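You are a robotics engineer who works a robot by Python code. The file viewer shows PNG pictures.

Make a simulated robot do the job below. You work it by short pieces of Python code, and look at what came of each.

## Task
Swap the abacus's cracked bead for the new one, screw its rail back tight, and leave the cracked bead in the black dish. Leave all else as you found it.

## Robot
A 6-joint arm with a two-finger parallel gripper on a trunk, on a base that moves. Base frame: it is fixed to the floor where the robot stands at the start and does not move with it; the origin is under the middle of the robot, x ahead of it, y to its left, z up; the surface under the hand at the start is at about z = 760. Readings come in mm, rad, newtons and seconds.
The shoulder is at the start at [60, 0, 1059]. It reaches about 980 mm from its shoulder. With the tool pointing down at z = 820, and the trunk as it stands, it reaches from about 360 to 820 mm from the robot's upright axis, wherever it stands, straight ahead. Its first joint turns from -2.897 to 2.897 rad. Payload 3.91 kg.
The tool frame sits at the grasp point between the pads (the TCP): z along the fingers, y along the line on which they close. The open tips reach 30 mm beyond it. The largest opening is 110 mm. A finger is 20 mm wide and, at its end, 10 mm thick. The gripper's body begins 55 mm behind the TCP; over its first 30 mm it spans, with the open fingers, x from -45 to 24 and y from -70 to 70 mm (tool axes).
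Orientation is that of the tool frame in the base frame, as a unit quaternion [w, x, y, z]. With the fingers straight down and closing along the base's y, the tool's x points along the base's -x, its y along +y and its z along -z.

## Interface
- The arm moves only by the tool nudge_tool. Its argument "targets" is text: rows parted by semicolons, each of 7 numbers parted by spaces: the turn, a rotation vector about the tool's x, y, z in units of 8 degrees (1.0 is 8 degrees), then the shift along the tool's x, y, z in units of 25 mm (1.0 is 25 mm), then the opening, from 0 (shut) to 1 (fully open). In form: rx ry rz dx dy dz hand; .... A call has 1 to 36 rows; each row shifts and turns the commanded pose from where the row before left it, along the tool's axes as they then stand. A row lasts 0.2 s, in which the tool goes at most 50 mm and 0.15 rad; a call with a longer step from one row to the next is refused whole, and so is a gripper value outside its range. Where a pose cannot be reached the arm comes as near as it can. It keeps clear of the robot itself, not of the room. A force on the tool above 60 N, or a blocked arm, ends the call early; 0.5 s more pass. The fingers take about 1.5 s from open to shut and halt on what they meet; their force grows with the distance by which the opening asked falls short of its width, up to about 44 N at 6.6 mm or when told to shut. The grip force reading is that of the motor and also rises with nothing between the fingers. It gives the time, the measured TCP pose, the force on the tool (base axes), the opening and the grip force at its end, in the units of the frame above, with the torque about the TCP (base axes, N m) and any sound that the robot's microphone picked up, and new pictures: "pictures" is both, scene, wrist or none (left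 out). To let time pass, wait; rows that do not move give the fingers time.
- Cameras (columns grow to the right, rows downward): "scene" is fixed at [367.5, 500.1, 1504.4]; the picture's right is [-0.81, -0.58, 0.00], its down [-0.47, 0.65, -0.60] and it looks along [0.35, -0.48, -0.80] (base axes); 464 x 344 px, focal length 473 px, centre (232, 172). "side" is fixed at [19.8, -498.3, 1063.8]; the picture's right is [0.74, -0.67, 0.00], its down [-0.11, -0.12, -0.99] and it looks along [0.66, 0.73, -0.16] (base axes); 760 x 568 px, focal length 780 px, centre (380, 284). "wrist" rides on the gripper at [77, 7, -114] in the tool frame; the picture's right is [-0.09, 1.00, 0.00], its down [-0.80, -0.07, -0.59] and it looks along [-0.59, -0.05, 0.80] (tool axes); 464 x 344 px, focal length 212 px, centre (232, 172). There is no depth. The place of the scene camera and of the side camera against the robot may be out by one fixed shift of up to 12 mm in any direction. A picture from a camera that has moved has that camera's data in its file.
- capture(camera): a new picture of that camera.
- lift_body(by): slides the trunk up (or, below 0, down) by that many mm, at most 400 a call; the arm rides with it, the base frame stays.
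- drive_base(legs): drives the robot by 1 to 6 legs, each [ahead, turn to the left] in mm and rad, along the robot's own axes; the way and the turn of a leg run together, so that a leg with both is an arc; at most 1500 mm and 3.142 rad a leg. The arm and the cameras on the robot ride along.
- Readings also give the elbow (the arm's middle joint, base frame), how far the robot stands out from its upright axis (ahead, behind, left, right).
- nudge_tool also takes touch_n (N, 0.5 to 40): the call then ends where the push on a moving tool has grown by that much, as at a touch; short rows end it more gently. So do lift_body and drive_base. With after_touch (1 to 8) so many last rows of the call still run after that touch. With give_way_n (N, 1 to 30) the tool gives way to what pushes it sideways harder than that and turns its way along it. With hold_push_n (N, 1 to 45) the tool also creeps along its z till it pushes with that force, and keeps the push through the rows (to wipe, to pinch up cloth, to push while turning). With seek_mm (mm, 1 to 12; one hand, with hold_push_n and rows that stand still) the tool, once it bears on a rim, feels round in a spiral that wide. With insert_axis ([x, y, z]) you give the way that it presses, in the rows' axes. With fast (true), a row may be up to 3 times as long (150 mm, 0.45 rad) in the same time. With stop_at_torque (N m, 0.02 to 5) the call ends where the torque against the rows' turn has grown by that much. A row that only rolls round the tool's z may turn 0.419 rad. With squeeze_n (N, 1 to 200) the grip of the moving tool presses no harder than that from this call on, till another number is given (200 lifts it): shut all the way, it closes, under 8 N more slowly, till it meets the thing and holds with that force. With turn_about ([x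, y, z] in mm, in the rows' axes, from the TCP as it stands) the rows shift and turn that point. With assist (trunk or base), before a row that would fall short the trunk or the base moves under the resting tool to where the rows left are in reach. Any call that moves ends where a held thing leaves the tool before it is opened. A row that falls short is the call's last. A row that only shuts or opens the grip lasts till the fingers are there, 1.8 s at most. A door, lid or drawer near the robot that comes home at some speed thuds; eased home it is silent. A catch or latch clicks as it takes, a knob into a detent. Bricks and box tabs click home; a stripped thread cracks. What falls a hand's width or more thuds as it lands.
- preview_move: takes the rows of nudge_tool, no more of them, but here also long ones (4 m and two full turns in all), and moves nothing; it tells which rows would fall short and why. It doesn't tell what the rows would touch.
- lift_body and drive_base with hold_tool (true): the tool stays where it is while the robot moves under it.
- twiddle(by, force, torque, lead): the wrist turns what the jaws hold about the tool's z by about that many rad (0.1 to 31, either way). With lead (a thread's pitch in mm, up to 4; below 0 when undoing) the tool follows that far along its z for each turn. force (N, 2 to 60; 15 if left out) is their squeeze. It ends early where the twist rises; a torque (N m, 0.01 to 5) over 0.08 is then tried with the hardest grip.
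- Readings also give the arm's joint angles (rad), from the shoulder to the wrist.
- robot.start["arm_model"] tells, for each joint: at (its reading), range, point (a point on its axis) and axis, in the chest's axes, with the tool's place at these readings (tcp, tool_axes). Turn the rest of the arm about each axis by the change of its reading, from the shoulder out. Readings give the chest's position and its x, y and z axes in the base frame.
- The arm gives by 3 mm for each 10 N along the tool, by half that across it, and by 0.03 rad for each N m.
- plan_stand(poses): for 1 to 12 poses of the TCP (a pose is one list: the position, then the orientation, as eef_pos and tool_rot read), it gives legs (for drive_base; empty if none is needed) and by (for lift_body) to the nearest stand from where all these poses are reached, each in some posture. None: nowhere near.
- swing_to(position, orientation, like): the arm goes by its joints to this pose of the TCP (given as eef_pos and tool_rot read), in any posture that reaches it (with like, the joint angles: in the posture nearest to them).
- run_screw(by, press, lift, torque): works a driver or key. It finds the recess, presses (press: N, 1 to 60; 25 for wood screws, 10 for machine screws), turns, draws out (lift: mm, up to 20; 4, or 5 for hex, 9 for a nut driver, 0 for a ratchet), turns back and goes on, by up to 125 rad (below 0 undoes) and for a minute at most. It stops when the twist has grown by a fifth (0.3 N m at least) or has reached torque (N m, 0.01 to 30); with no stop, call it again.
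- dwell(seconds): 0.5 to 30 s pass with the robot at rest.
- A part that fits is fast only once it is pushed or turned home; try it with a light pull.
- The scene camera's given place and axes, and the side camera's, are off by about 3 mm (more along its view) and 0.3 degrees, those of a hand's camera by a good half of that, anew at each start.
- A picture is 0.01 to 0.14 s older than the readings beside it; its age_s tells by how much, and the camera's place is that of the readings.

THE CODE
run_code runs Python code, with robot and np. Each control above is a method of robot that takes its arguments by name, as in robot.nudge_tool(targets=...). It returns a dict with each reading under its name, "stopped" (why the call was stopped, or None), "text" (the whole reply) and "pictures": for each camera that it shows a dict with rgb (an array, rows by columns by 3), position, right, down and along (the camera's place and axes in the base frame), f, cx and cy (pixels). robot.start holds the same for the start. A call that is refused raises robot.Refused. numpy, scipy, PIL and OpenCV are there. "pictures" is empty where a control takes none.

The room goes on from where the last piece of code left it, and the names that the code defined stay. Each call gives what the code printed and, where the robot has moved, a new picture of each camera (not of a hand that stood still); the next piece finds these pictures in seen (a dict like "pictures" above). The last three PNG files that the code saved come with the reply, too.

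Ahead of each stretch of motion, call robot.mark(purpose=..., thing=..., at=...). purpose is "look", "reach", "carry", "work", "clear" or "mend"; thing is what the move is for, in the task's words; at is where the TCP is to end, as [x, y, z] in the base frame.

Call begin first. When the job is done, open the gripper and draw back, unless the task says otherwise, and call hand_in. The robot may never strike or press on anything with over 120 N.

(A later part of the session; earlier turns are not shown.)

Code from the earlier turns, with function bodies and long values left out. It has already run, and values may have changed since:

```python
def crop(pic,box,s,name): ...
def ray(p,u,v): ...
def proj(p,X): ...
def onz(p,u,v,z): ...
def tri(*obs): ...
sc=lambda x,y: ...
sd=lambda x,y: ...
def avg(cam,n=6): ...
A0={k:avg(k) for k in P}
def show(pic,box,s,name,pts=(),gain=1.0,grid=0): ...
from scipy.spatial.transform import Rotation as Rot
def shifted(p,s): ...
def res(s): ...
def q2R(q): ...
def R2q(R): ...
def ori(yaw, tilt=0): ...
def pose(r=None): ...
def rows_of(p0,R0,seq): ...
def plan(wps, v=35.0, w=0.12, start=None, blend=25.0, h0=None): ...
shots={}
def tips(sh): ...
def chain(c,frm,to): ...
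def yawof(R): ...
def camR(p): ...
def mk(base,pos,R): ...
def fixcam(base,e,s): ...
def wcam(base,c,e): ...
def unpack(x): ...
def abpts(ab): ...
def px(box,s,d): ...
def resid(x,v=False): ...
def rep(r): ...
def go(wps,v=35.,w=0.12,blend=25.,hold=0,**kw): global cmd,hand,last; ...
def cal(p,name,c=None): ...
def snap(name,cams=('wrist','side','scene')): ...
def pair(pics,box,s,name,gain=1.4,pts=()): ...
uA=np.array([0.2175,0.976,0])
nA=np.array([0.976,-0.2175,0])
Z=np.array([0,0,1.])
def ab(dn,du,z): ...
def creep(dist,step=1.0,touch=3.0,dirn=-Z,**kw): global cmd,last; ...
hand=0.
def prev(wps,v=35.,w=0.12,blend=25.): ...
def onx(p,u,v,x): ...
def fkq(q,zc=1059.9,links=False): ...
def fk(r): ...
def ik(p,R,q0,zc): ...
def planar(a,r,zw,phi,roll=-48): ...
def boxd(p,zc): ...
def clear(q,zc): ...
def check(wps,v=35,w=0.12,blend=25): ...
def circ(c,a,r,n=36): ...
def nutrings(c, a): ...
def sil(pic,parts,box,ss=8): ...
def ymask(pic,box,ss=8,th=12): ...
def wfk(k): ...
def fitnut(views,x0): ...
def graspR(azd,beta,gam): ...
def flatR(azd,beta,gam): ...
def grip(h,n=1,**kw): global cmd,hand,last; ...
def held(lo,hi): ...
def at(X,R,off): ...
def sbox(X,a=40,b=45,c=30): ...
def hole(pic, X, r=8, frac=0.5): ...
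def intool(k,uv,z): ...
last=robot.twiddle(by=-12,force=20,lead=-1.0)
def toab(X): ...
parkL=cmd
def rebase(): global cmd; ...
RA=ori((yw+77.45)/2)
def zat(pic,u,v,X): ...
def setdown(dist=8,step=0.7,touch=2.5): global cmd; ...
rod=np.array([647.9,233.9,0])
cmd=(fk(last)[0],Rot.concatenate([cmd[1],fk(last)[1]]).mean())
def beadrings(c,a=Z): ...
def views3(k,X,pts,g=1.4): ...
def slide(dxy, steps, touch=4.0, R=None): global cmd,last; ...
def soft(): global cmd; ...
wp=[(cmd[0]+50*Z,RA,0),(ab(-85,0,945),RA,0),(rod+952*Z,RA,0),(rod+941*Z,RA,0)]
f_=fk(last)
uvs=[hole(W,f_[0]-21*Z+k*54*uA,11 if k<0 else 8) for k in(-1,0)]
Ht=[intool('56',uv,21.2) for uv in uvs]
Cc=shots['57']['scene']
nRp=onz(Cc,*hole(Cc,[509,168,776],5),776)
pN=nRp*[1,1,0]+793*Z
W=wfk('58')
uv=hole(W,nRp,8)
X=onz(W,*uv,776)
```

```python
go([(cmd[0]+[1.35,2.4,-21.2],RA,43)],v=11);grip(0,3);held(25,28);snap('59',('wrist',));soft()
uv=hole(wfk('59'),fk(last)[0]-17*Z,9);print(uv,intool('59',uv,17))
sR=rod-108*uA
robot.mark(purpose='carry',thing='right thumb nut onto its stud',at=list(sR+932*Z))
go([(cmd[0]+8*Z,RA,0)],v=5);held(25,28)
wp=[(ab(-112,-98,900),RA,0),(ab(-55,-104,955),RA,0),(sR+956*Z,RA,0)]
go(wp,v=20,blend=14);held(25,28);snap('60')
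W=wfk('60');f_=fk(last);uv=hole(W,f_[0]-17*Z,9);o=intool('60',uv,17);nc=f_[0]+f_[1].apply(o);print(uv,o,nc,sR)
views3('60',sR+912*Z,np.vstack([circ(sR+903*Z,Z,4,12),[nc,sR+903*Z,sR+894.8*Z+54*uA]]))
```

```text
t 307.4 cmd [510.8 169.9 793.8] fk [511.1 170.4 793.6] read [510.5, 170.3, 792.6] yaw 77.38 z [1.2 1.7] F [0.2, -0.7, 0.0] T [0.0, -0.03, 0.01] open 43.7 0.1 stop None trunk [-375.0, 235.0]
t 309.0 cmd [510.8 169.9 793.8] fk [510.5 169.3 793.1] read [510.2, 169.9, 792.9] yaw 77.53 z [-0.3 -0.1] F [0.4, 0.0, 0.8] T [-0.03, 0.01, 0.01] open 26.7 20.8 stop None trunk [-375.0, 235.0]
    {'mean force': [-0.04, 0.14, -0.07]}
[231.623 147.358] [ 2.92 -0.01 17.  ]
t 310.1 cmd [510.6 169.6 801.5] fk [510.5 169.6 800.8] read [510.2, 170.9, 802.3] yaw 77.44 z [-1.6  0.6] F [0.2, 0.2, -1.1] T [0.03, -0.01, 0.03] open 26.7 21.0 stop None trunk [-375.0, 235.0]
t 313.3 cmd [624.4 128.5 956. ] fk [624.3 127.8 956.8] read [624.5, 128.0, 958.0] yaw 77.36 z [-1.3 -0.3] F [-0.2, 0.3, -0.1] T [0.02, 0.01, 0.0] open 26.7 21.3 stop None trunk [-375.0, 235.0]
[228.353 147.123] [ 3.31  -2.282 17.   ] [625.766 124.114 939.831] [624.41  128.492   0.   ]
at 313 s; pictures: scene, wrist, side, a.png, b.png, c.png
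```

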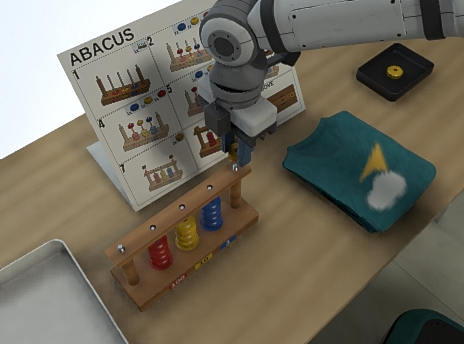

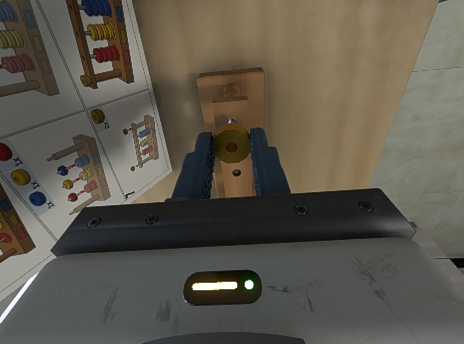

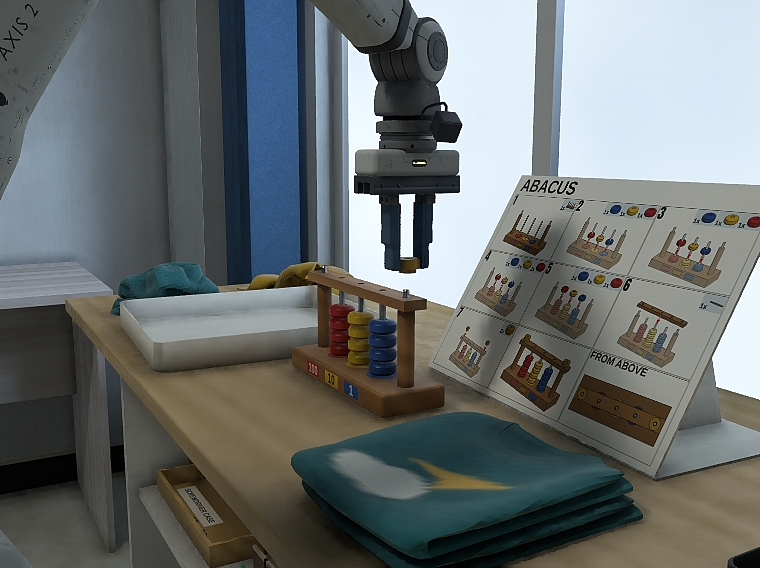

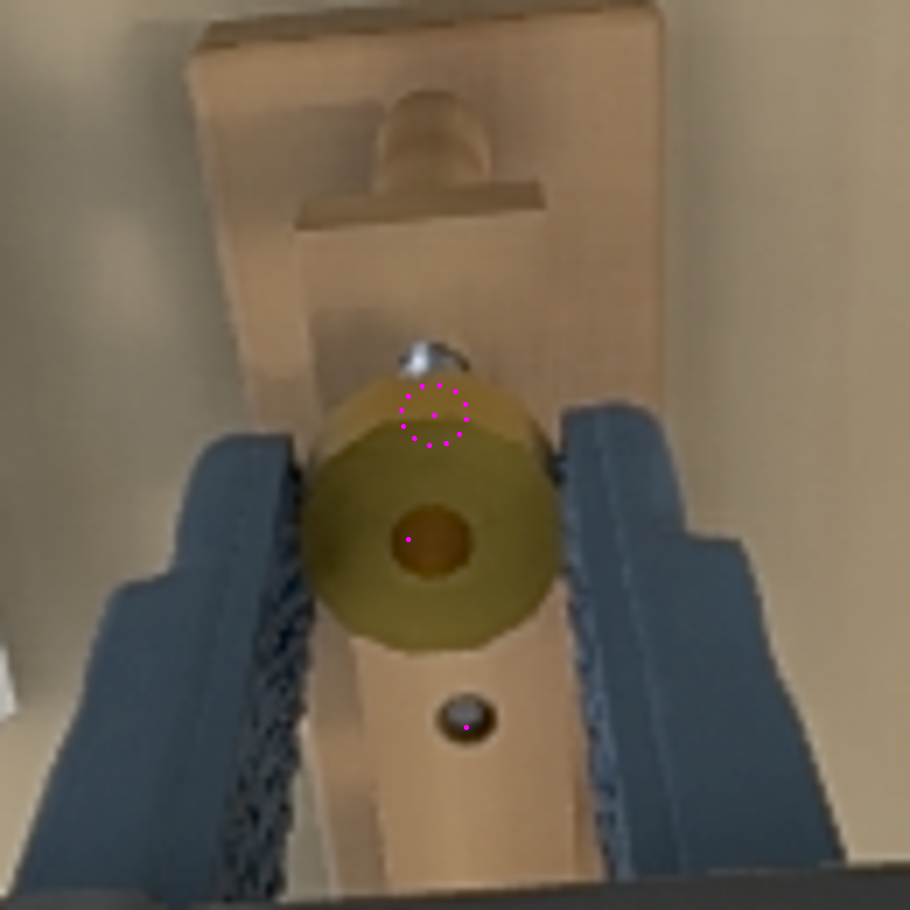

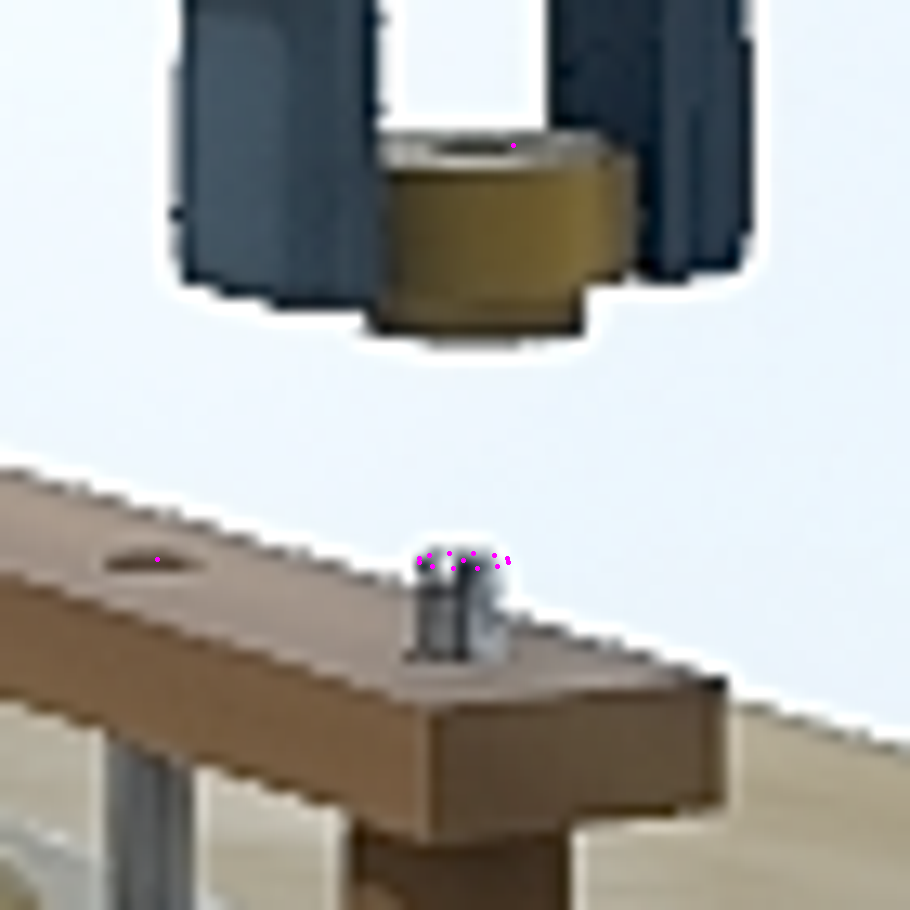

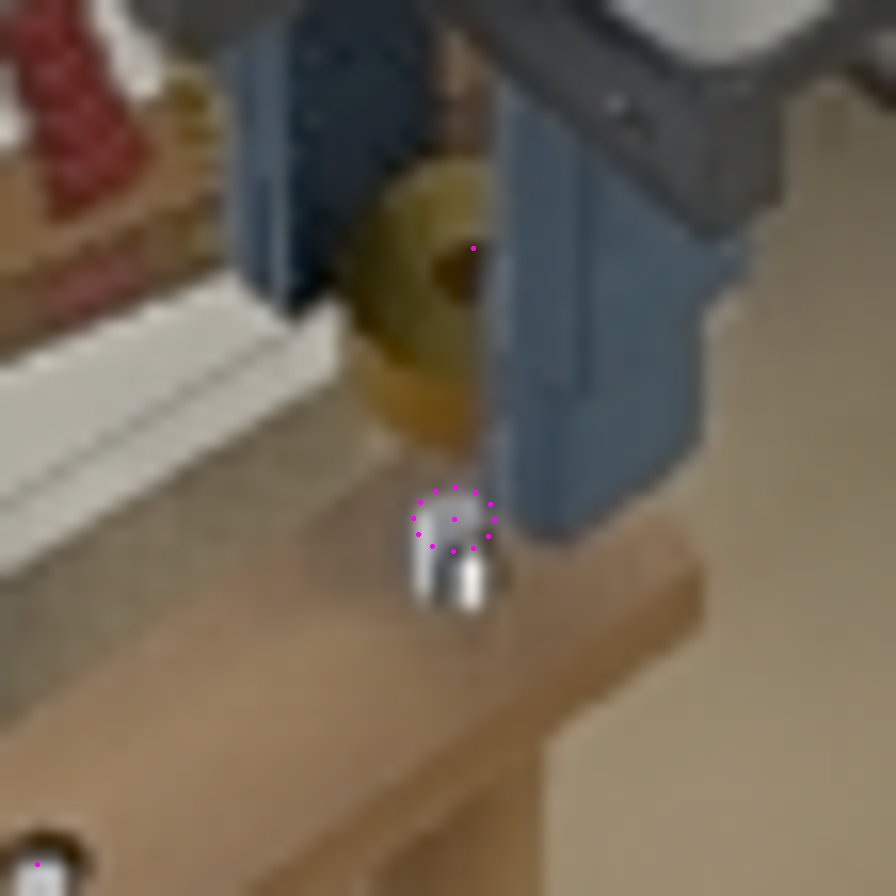

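```python
slide(1.75*uA-0.1*nA,[3,4,4,3,2,1.5,1,1]+[.6]*12,touch=4);snap('61')
pair([shots['5']['side'],shots['61']['side']],(370,260,440,330),9,'a.png')
pair([shots['60']['wrist'],shots['61']['wrist']],(190,110,280,200),7,'b.png')
```

```text
t 316.8 cmd [624.7 130.2 933.2] fk [624.5 129.6 933.2] read [623.8, 129.6, 932.6] yaw 77.50 z [1.1 2.9] F [1.0, 2.4, 0.1] T [0.11, -0.07, 0.04] open 26.7 21.1 stop stopped in row 15: the force on the tool changed by as much as was asked; the commanded pose now lies on the row's line, as far along as the tool got trunk [-375.0, 235.0]
    {'stopped in row 15': "the force on the tool changed by as much as was asked; the commanded pose now lies on the row's line, as far along as the tool got"}
at 317 s; pictures: scene, wrist, side, a.png, b.png
```

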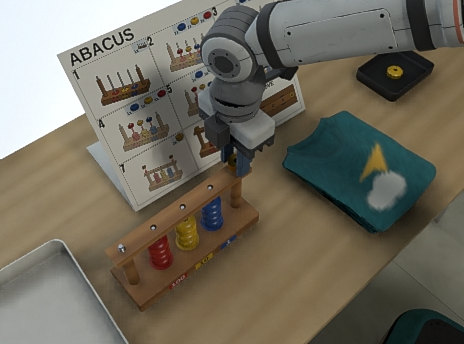

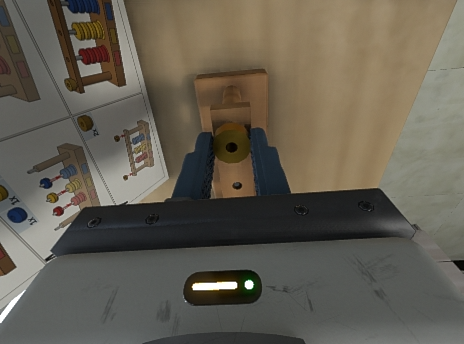

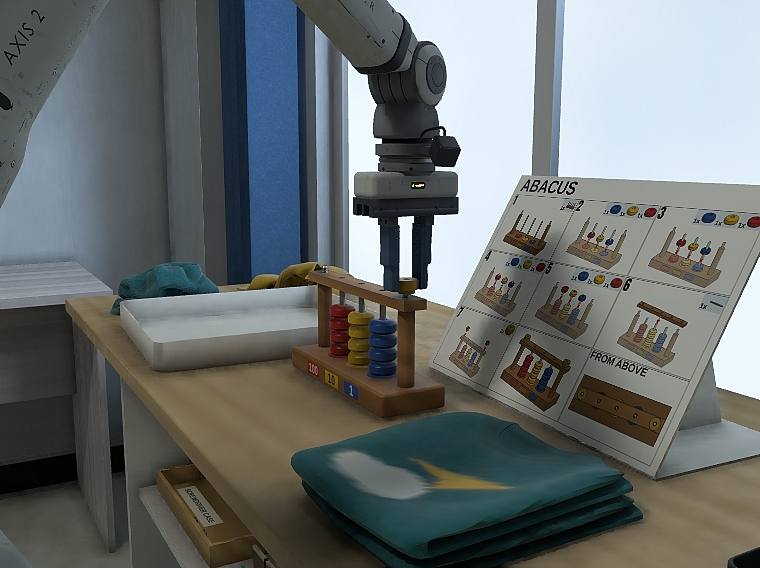

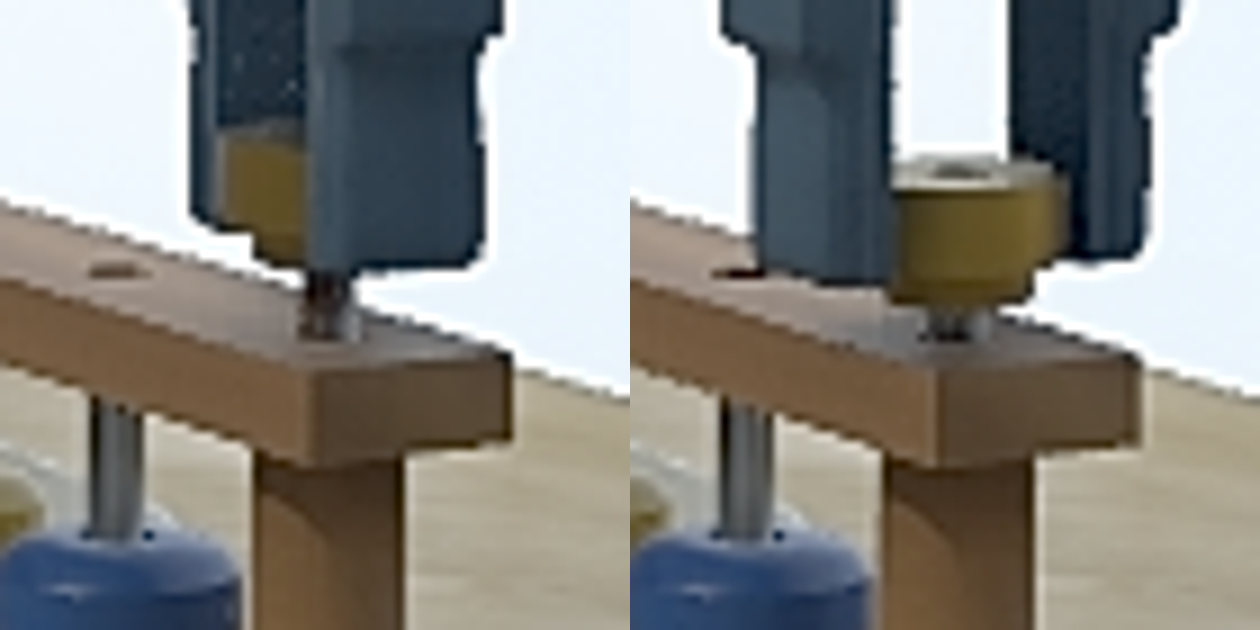

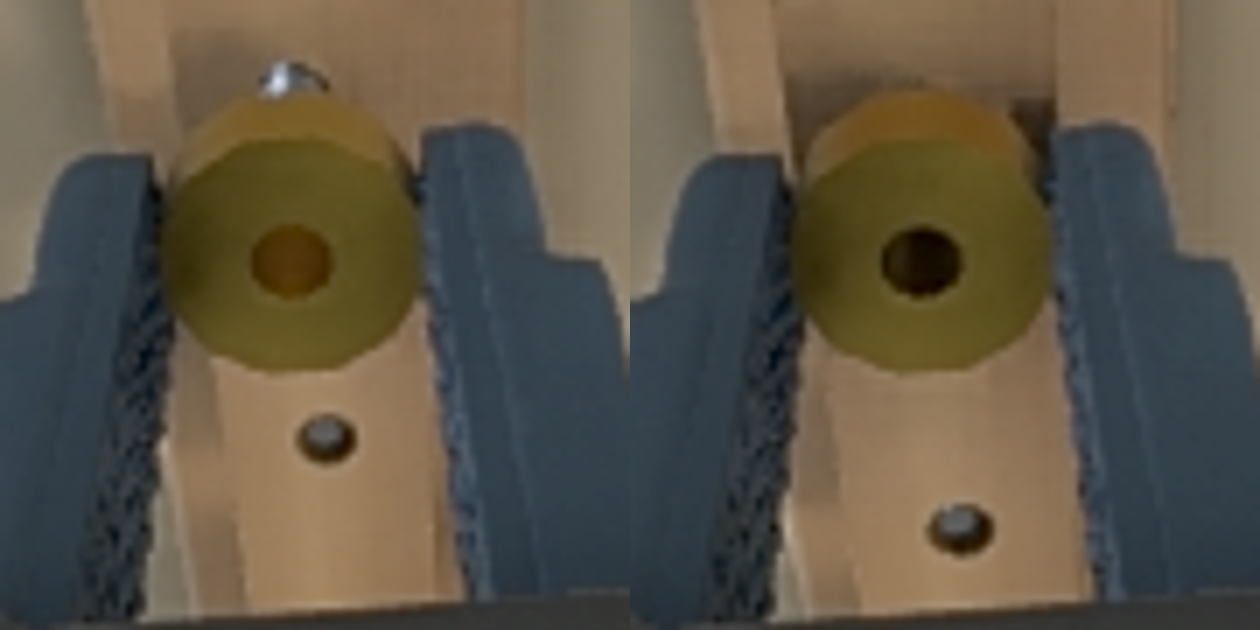

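```python
def startturn(dxy,off,n=22,a=0.148,push=3):
    global last,cmd
    R0=cmd[1];c=cmd[0]+dxy+R0.apply(off);seq=[]
    for i in range(n):
        R=R0*Rot.from_rotvec([0,0,a*(i+1)]);seq.append((c-R.apply(off),R,0))
    last=robot.nudge_tool(targets=rows_of(*cmd,seq),hold_push_n=push,stop_at_torque=0.2);cmd=fk(last);rep(last)
robot.mark(purpose='work',thing='right thumb nut: screw tight',at=list(sR+928*Z))
startturn(np.array([0.2,0.45,0]),[2.6,0,0]);snap('62')
pair([shots['61']['side'],shots['62']['side']],(370,260,440,330),9,'a.png')
pair([shots['61']['wrist'],shots['62']['wrist']],(190,110,280,200),7,'b.png')
```

```text
t 321.6 cmd [623.6 126.3 931.3] fk [623.6 126.3 931.3] read [622.9, 125.3, 932.2] yaw -109.02 z [-0.7  1.6] F [-0.3, 4.5, 2.2] T [0.0, 0.0, 0.01] open 26.7 21.0 stop None trunk [-375.0, 235.0]
at 322 s; pictures: scene, wrist, side, a.png, b.png
```

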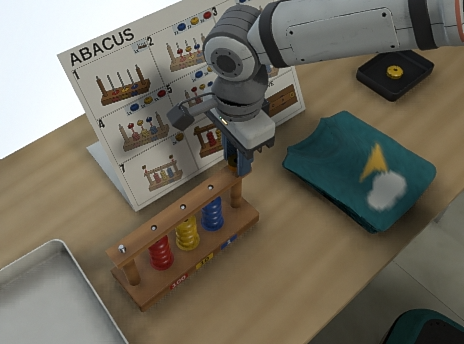

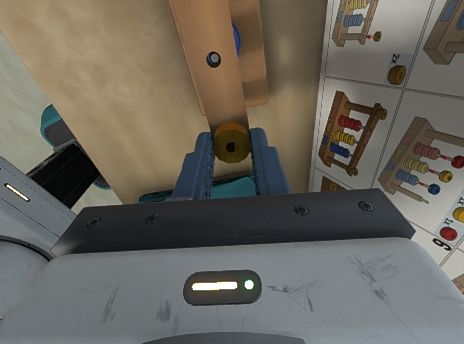

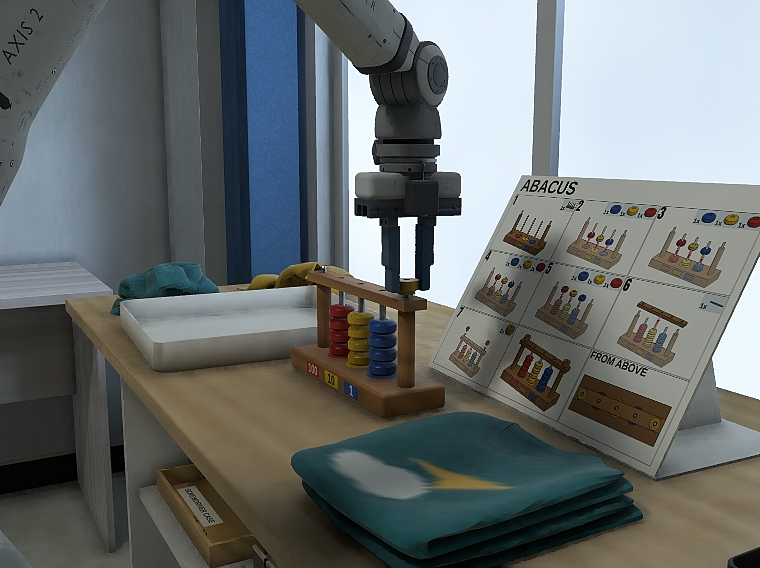

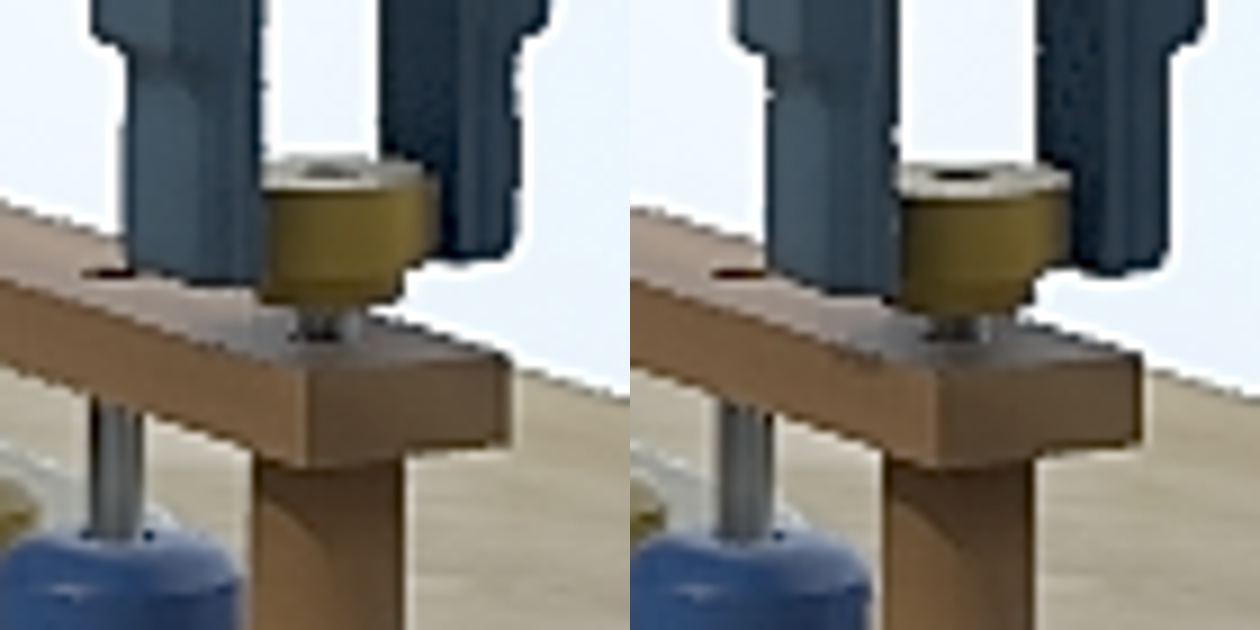

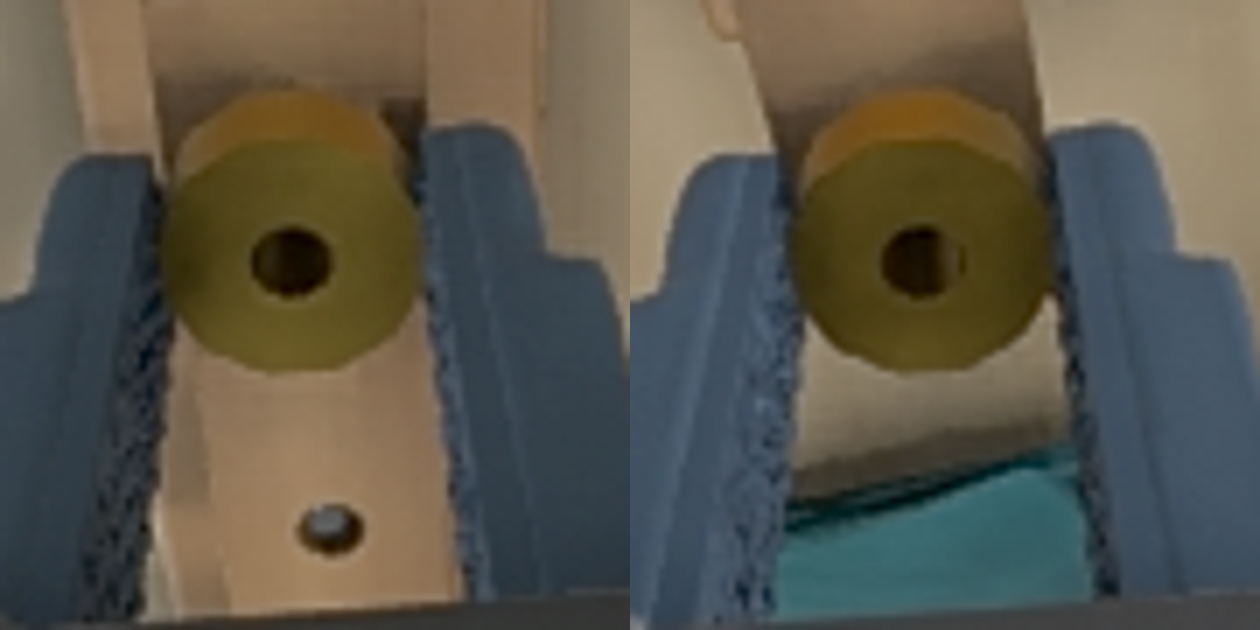

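```python
def regrip(shift,roll=-3.2):
    global last,cmd,hand
    p,R=cmd;n=int(np.ceil(abs(roll)/0.41));seq=[(p,R,38),(p+shift,R,38)]+[(p+shift,R*Rot.from_rotvec([0,0,roll*(i+1)/n]),38) for i in range(n)]
    last=robot.nudge_tool(targets=rows_of(p,R,seq));hand=38;cmd=seq[-1][:2];rep(last)
regrip(np.array([0.6,2.3,0.3]));snap('63',('wrist','side'))
uv=hole(wfk('63'),fk(last)[0]-17*Z,9);o=intool('63',uv,17.2);print(uv,o)
pair([shots['62']['wrist'],shots['63']['wrist']],(190,110,280,200),7,'b.png')
pair([shots['62']['side'],shots['63']['side']],(370,260,440,330),9,'a.png')
```

```text
t 324.8 cmd [624.2 128.6 931.6] fk [624.8 127.1 930.9] read [625.2, 126.1, 931.5] yaw 74.30 z [-4.2  3.6] F [-0.2, 0.2, 0.7] T [0.0, 0.03, 0.01] open 37.5 0.1 stop None trunk [-375.0, 235.0]
[233.145 151.107] [-0.34   0.787 17.2  ]
at 325 s; pictures: scene, wrist, side, b.png, a.png
```

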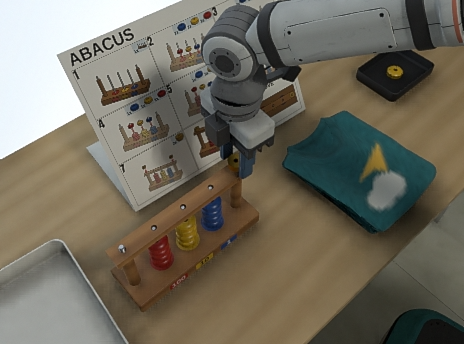

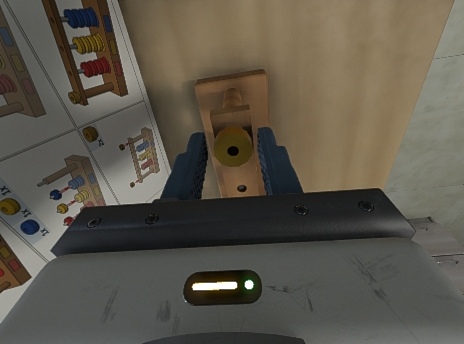

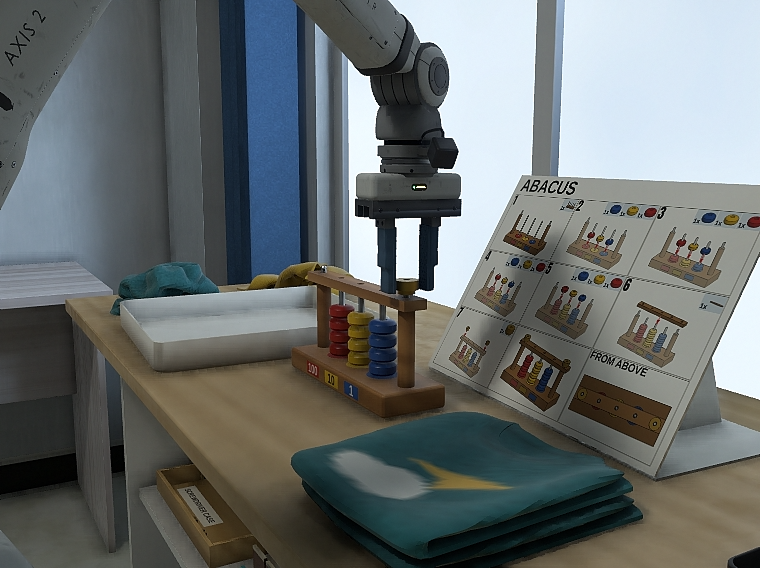

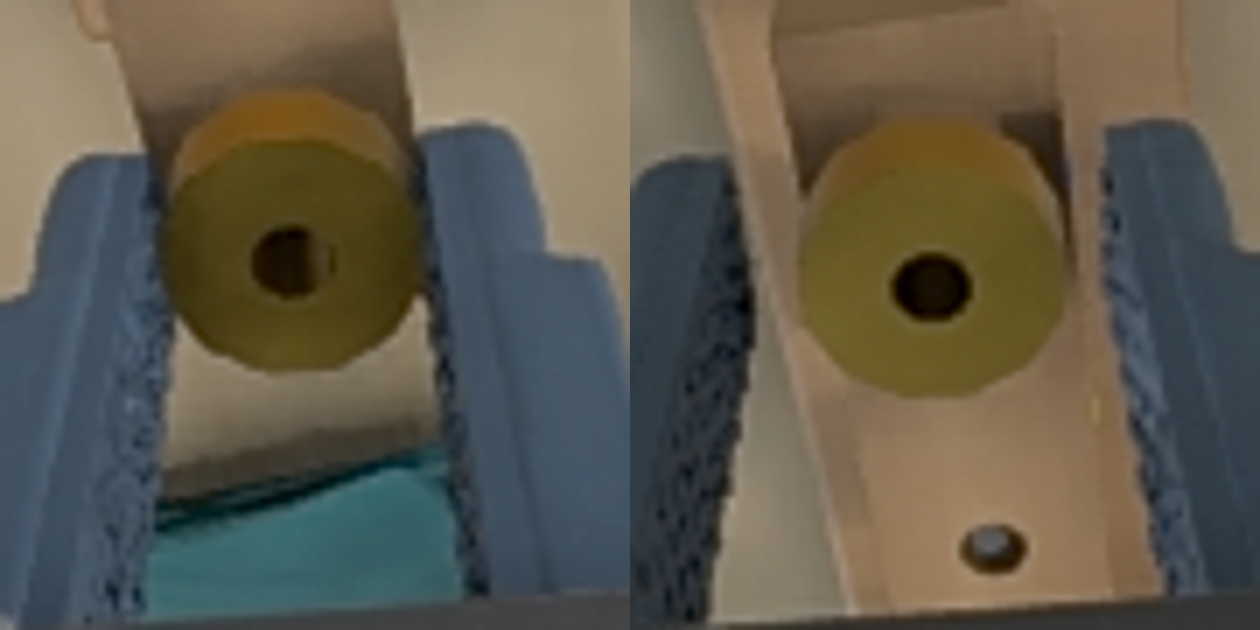

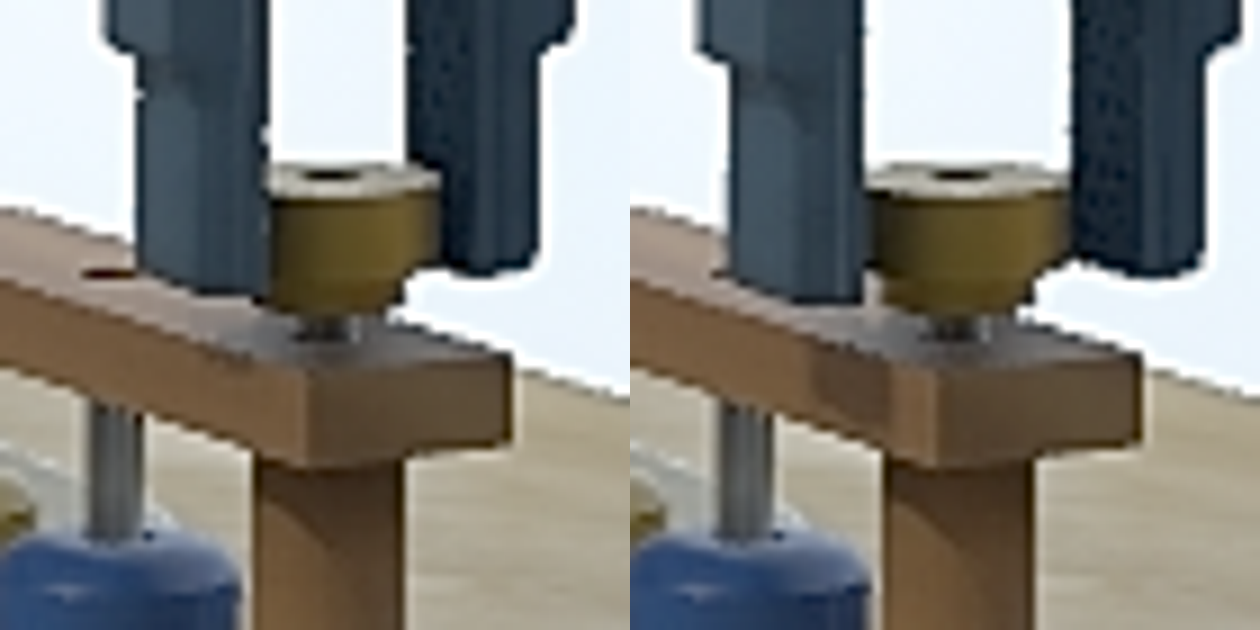

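```python
last=robot.twiddle(by=27,force=20,torque=0.3,lead=1.0);cmd=fk(last);rep(last);print(last['text']);hand=last['opening'];snap('64')
pair([A0['side'],shots['64']['side']],(370,260,440,330),9,'a.png')
pair([shots['63']['wrist'],shots['64']['wrist']],(190,110,280,200),7,'b.png')
```

```text
t 384.1 cmd [624.9 127.9 925.6] fk [624.9 127.9 925.6] read [625.7, 128.2, 926.1] yaw 57.28 z [2.9 8.7] F [-0.6, -0.5, 0.1] T [0.01, -0.01, -0.03] open 41.5 0.1 stop the twist at the wrist rose to the torque asked for trunk [-375.0, 235.0]
    {'mean force': [-0.48, -0.01, 0.18], 'fingers rolled': 23.283, 'strokes': 10}
time: 384.1
eef_pos: [625.7, 128.2, 926.1]
tool_rot: [0.003, -0.479, 0.878, 0.003]
contact_force: [-0.6, -0.5, 0.1]
mean force: [-0.48, -0.01, 0.18]
ft_torque: [0.01, -0.01, -0.03]
opening: 41.5
grasp_force: 0.1
joint angles: [-0.22, 0.531, 0.0, 1.541, 0.009, 1.065, -0.784]
elbow: [291.4, 49.6, 1276.5]
trunk travel left (down, up): [-375.0, 235.0]
robot x, y, heading: [0.2, -0.6, -0.004]
stands out: [685.0, 260.0, 276.0, 263.0]
chest position: [1.2, 0.4, 949.2]
chest axes: [[1.0, 0.0, -0.0002], [0.0, 1.0, 0.0], [0.0002, 0.0, 1.0]]
fingers rolled: 23.283
strokes: 10
stopped: the twist at the wrist rose to the torque asked for
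at 384 s; pictures: scene, wrist, side, a.png, b.png
```

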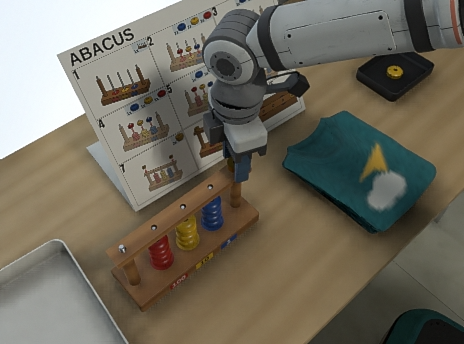

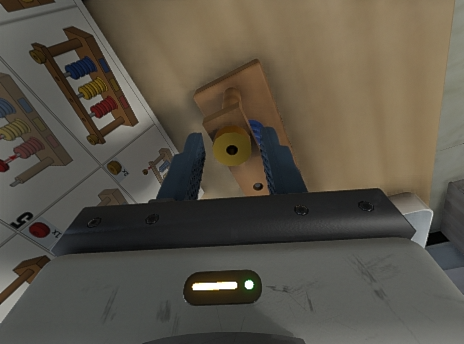

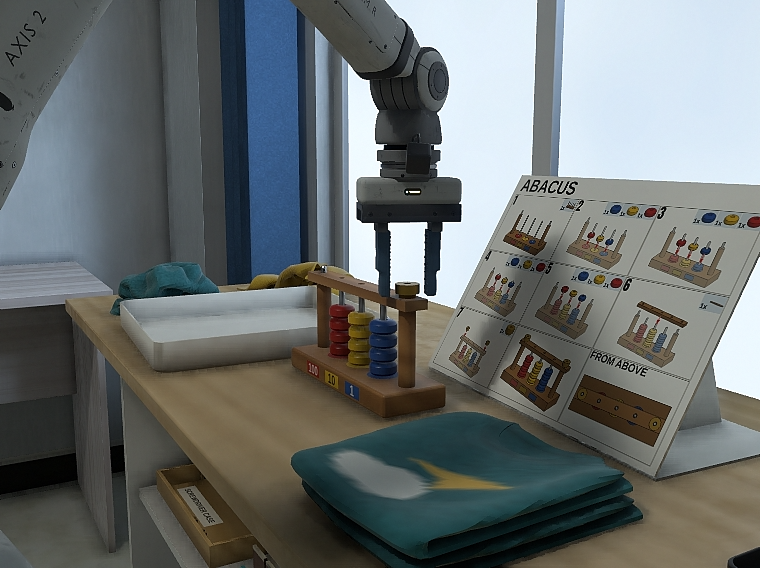

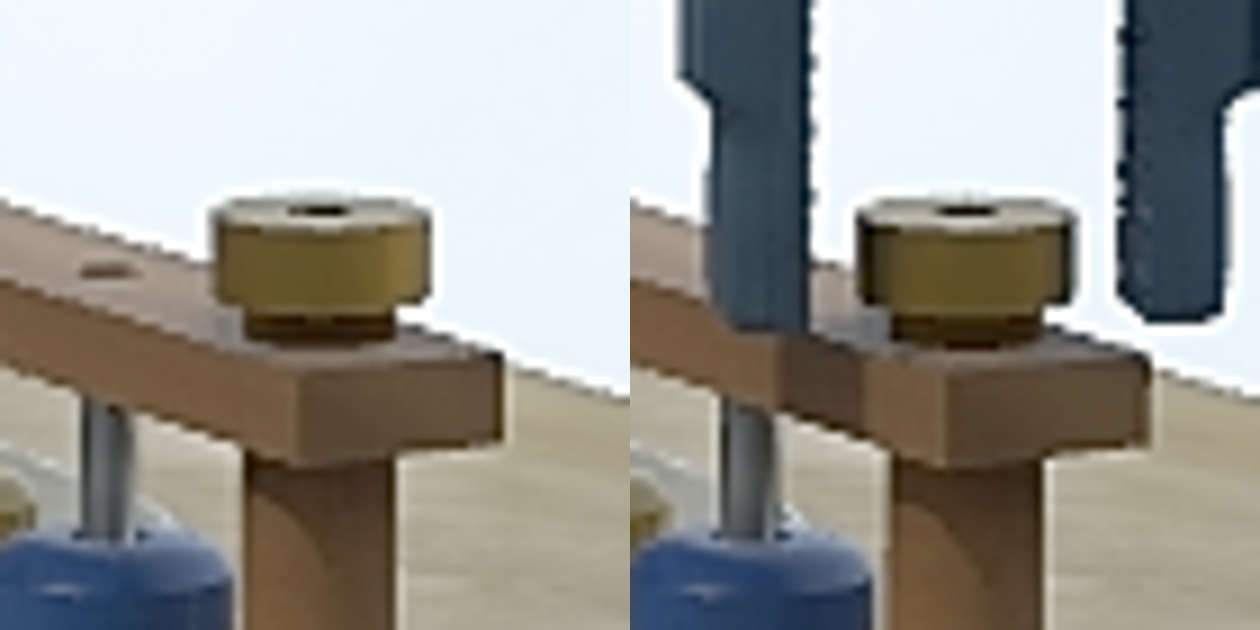

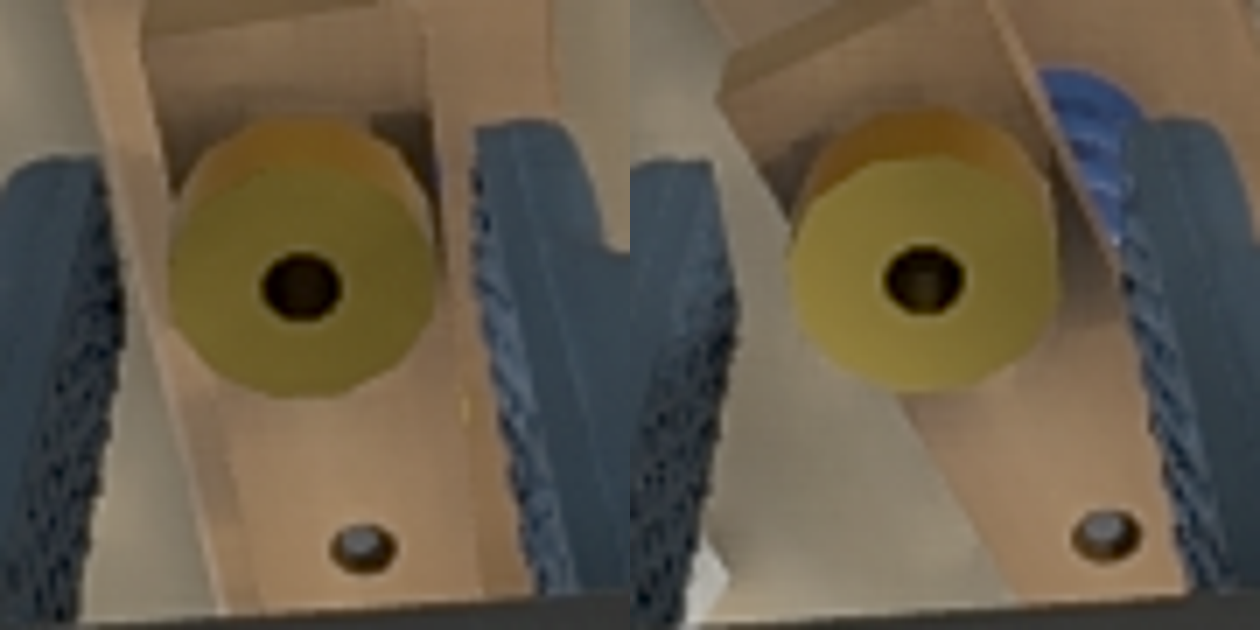

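```python
W=wfk('29');uv=hole(W,parkL[0]-18*Z,8);nLp=onz(W,*uv,780);print(uv,nLp)
robot.mark(purpose='clear',thing='right thumb nut',at=list(cmd[0]+30*Z))
RL=ori(110-15);pN=nLp*[1,1,0]+797*Z
robot.mark(purpose='reach',thing='left thumb nut',at=list(pN))
wp=[(cmd[0]+34*Z,cmd[1],42),(ab(-90,60,950),ori(75),42),(pN+90*Z,RL,42),(pN+20*Z,RL,42)]
assert prev(wp,v=32,blend=14);go(wp,v=32,blend=14);snap('65')
W=wfk('65');uv=hole(W,nLp,8);X=onz(W,*uv,780);print(uv,X,X-fk(last)[0])
show(W,(170,70,300,200),6,'a.png',[X],1.3)
pair([A0['side'],shots['65']['side']],(295,235,435,325),6.5,'b.png',1.4)
```

```text
[232.029 147.986] [586.183 486.702 780.   ]
18 every row is in reach
t 388.2 cmd [586.2 486.7 817. ] fk [586.3 486.2 819.7] read [585.5, 486.7, 820.8] yaw 95.30 z [ 2.4 -1.6] F [0.1, 0.7, 0.2] T [-0.02, 0.0, -0.02] open 41.5 0.0 stop None trunk [-375.0, 235.0]
[231.963 138.076] [586.471 487.731 780.   ] [  0.135   1.577 -39.732]
at 388 s; pictures: scene, wrist, side, a.png, b.png
```

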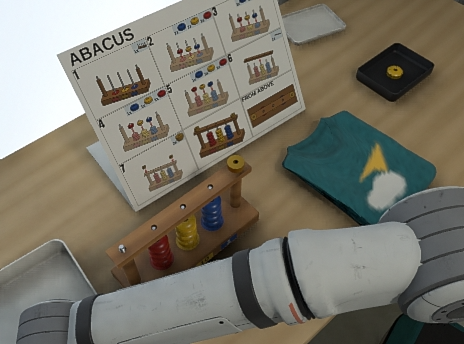

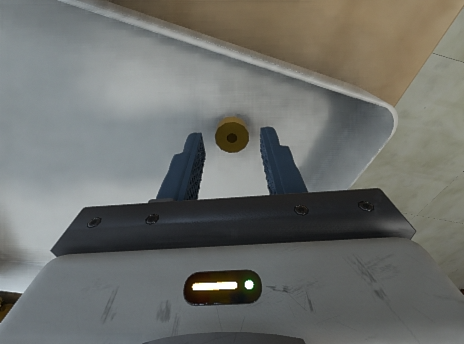

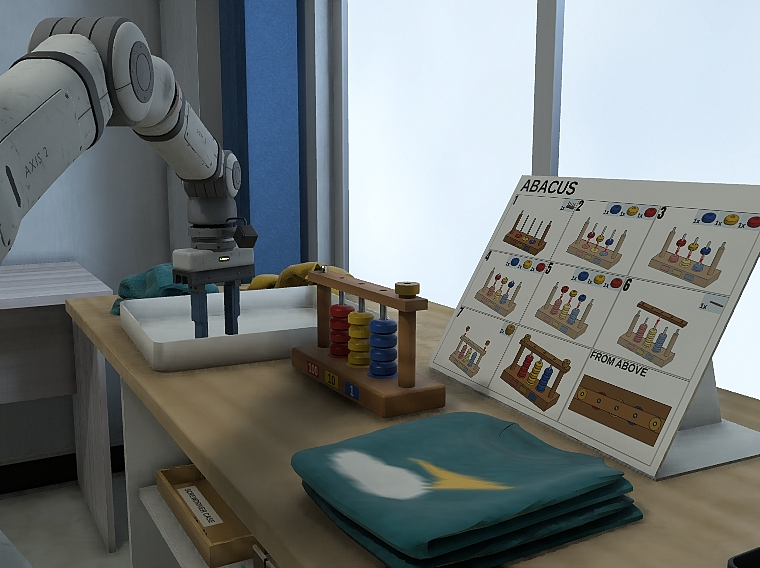

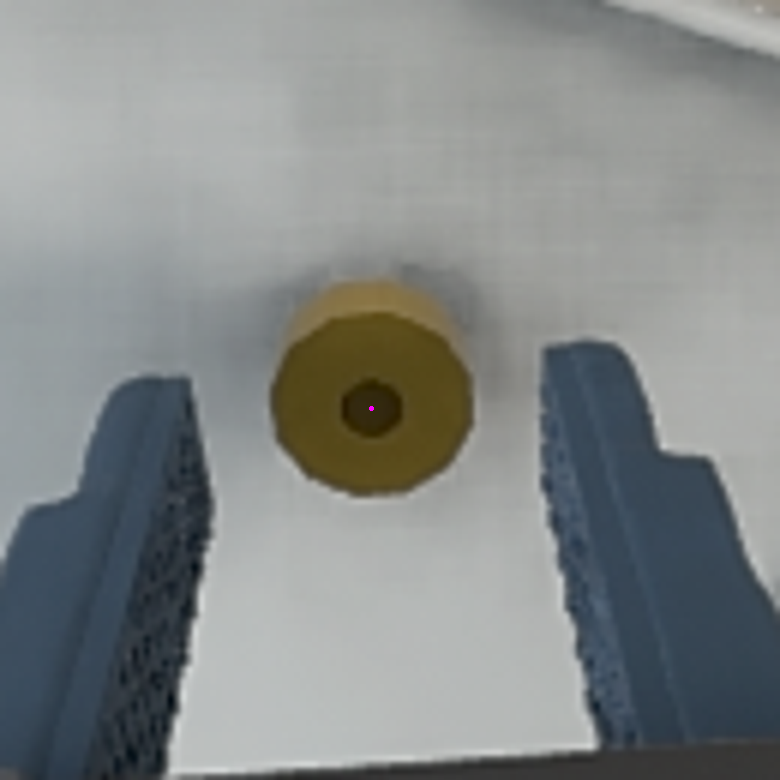

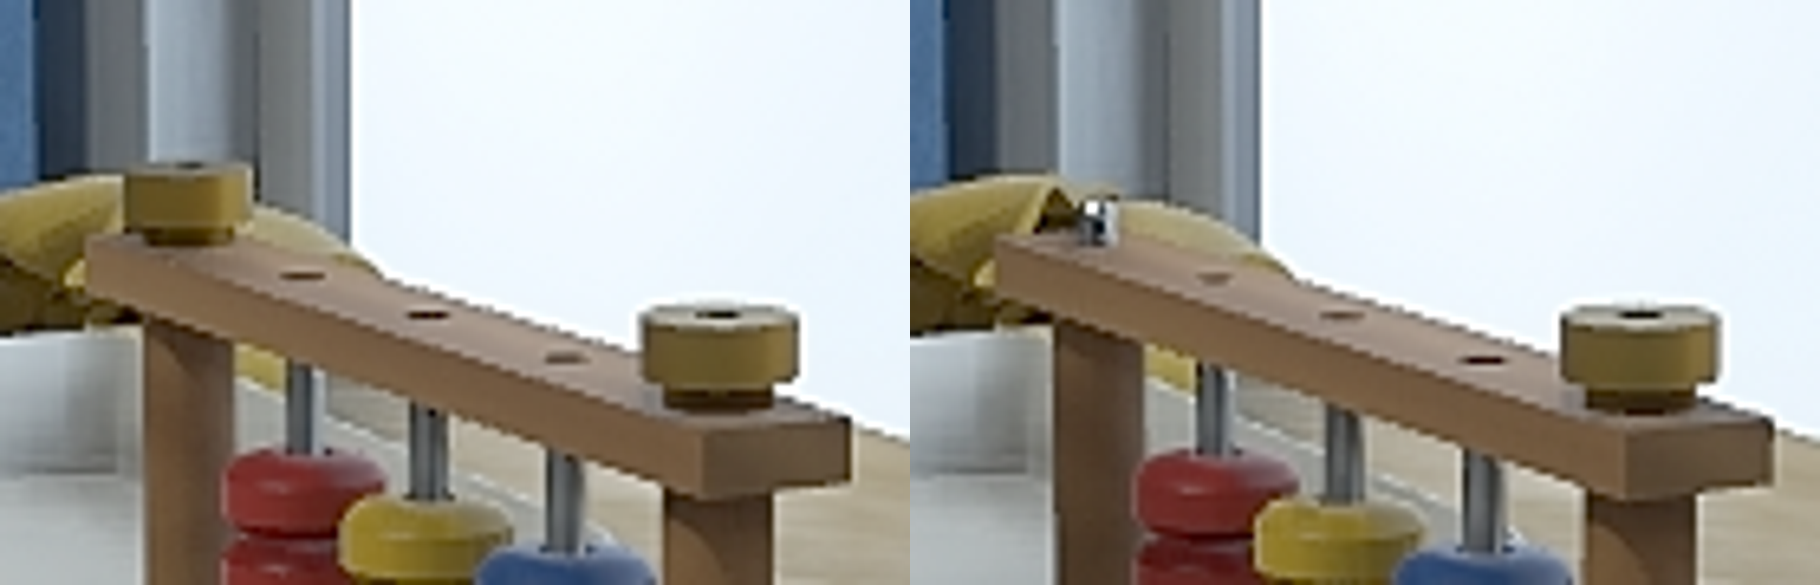

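```python
go([(cmd[0]+[0.1,0.7,-22.0],RL,42)],v=11);snap('66',('wrist',));grip(0,3);held(25,28);snap('67',('wrist',))
cmd=(fk(last)[0],Rot.concatenate([cmd[1],fk(last)[1]]).mean())
for k in('66','67'):
    uv=hole(wfk(k),shots[k]['fk'][0]-17*Z,9);print(uv,intool(k,uv,17.4))
sL=np.array([670.9,338.5,0])
robot.mark(purpose='carry',thing='left thumb nut onto its stud',at=list(sL+932*Z))
go([(cmd[0]+8*Z,RL,0)],v=5);held(25,28)
wp=[(ab(-105,222,900),ori(90),0),(ab(-40,160,955),ori(80),0),(sL+956*Z,RA,0)]
assert prev(wp,v=20,blend=14);go(wp,v=20,blend=14);held(25,28);snap('68')
f_=fk(last);o=intool('67',uv,17.4);nc=f_[0]+f_[1].apply(o);print(nc)
pts=np.vstack([circ(sL+894.8*Z,Z,4,12),[nc,sL+903*Z,sL+894.8*Z-54*uA]])
views3('68',sL+912*Z,pts);show(wfk('68'),(170,35,300,185),7,'a.png',pts,1.4)
```

```text
t 389.4 cmd [586.3 487.4 795. ] fk [585.8 485.7 795.8] read [585.6, 485.7, 794.9] yaw 95.19 z [ 0.9 -3. ] F [-0.5, 0.0, 0.7] T [0.03, 0.0, -0.01] open 41.5 0.1 stop None trunk [-375.0, 235.0]
t 391.0 cmd [586.3 487.4 795. ] fk [586.1 486.2 796.9] read [586.0, 485.8, 795.4] yaw 95.16 z [ 0.3 -2.3] F [-0.3, -0.4, 1.5] T [-0.01, 0.02, 0.01] open 26.2 20.2 stop None trunk [-375.0, 235.0]
    {'mean force': [0.11, -0.01, 0.3]}
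[231.44  152.662] [-1.641 -0.551 17.4  ]
[232.056 152.632] [-1.655 -0.109 17.4  ]
t 392.3 cmd [586.1 486.2 804.9] fk [585.9 487.7 805.1] read [586.2, 488.3, 802.9] yaw 95.30 z [ 1.7 -2.3] F [-1.0, 0.0, -0.1] T [0.01, 0.01, 0.01] open 26.2 19.7 stop None trunk [-375.0, 235.0]
16 every row is in reach
t 395.8 cmd [670.9 338.5 956. ] fk [670.6 338.5 955.4] read [670.1, 337.1, 956.5] yaw 77.85 z [2.3 3.5] F [1.1, -0.4, -0.5] T [-0.02, 0.02, -0.03] open 26.2 20.2 stop None trunk [-375.0, 235.0]
[671.105 340.204 938.04 ]
at 396 s; pictures: scene, wrist, side, b.png, c.png, a.png
```

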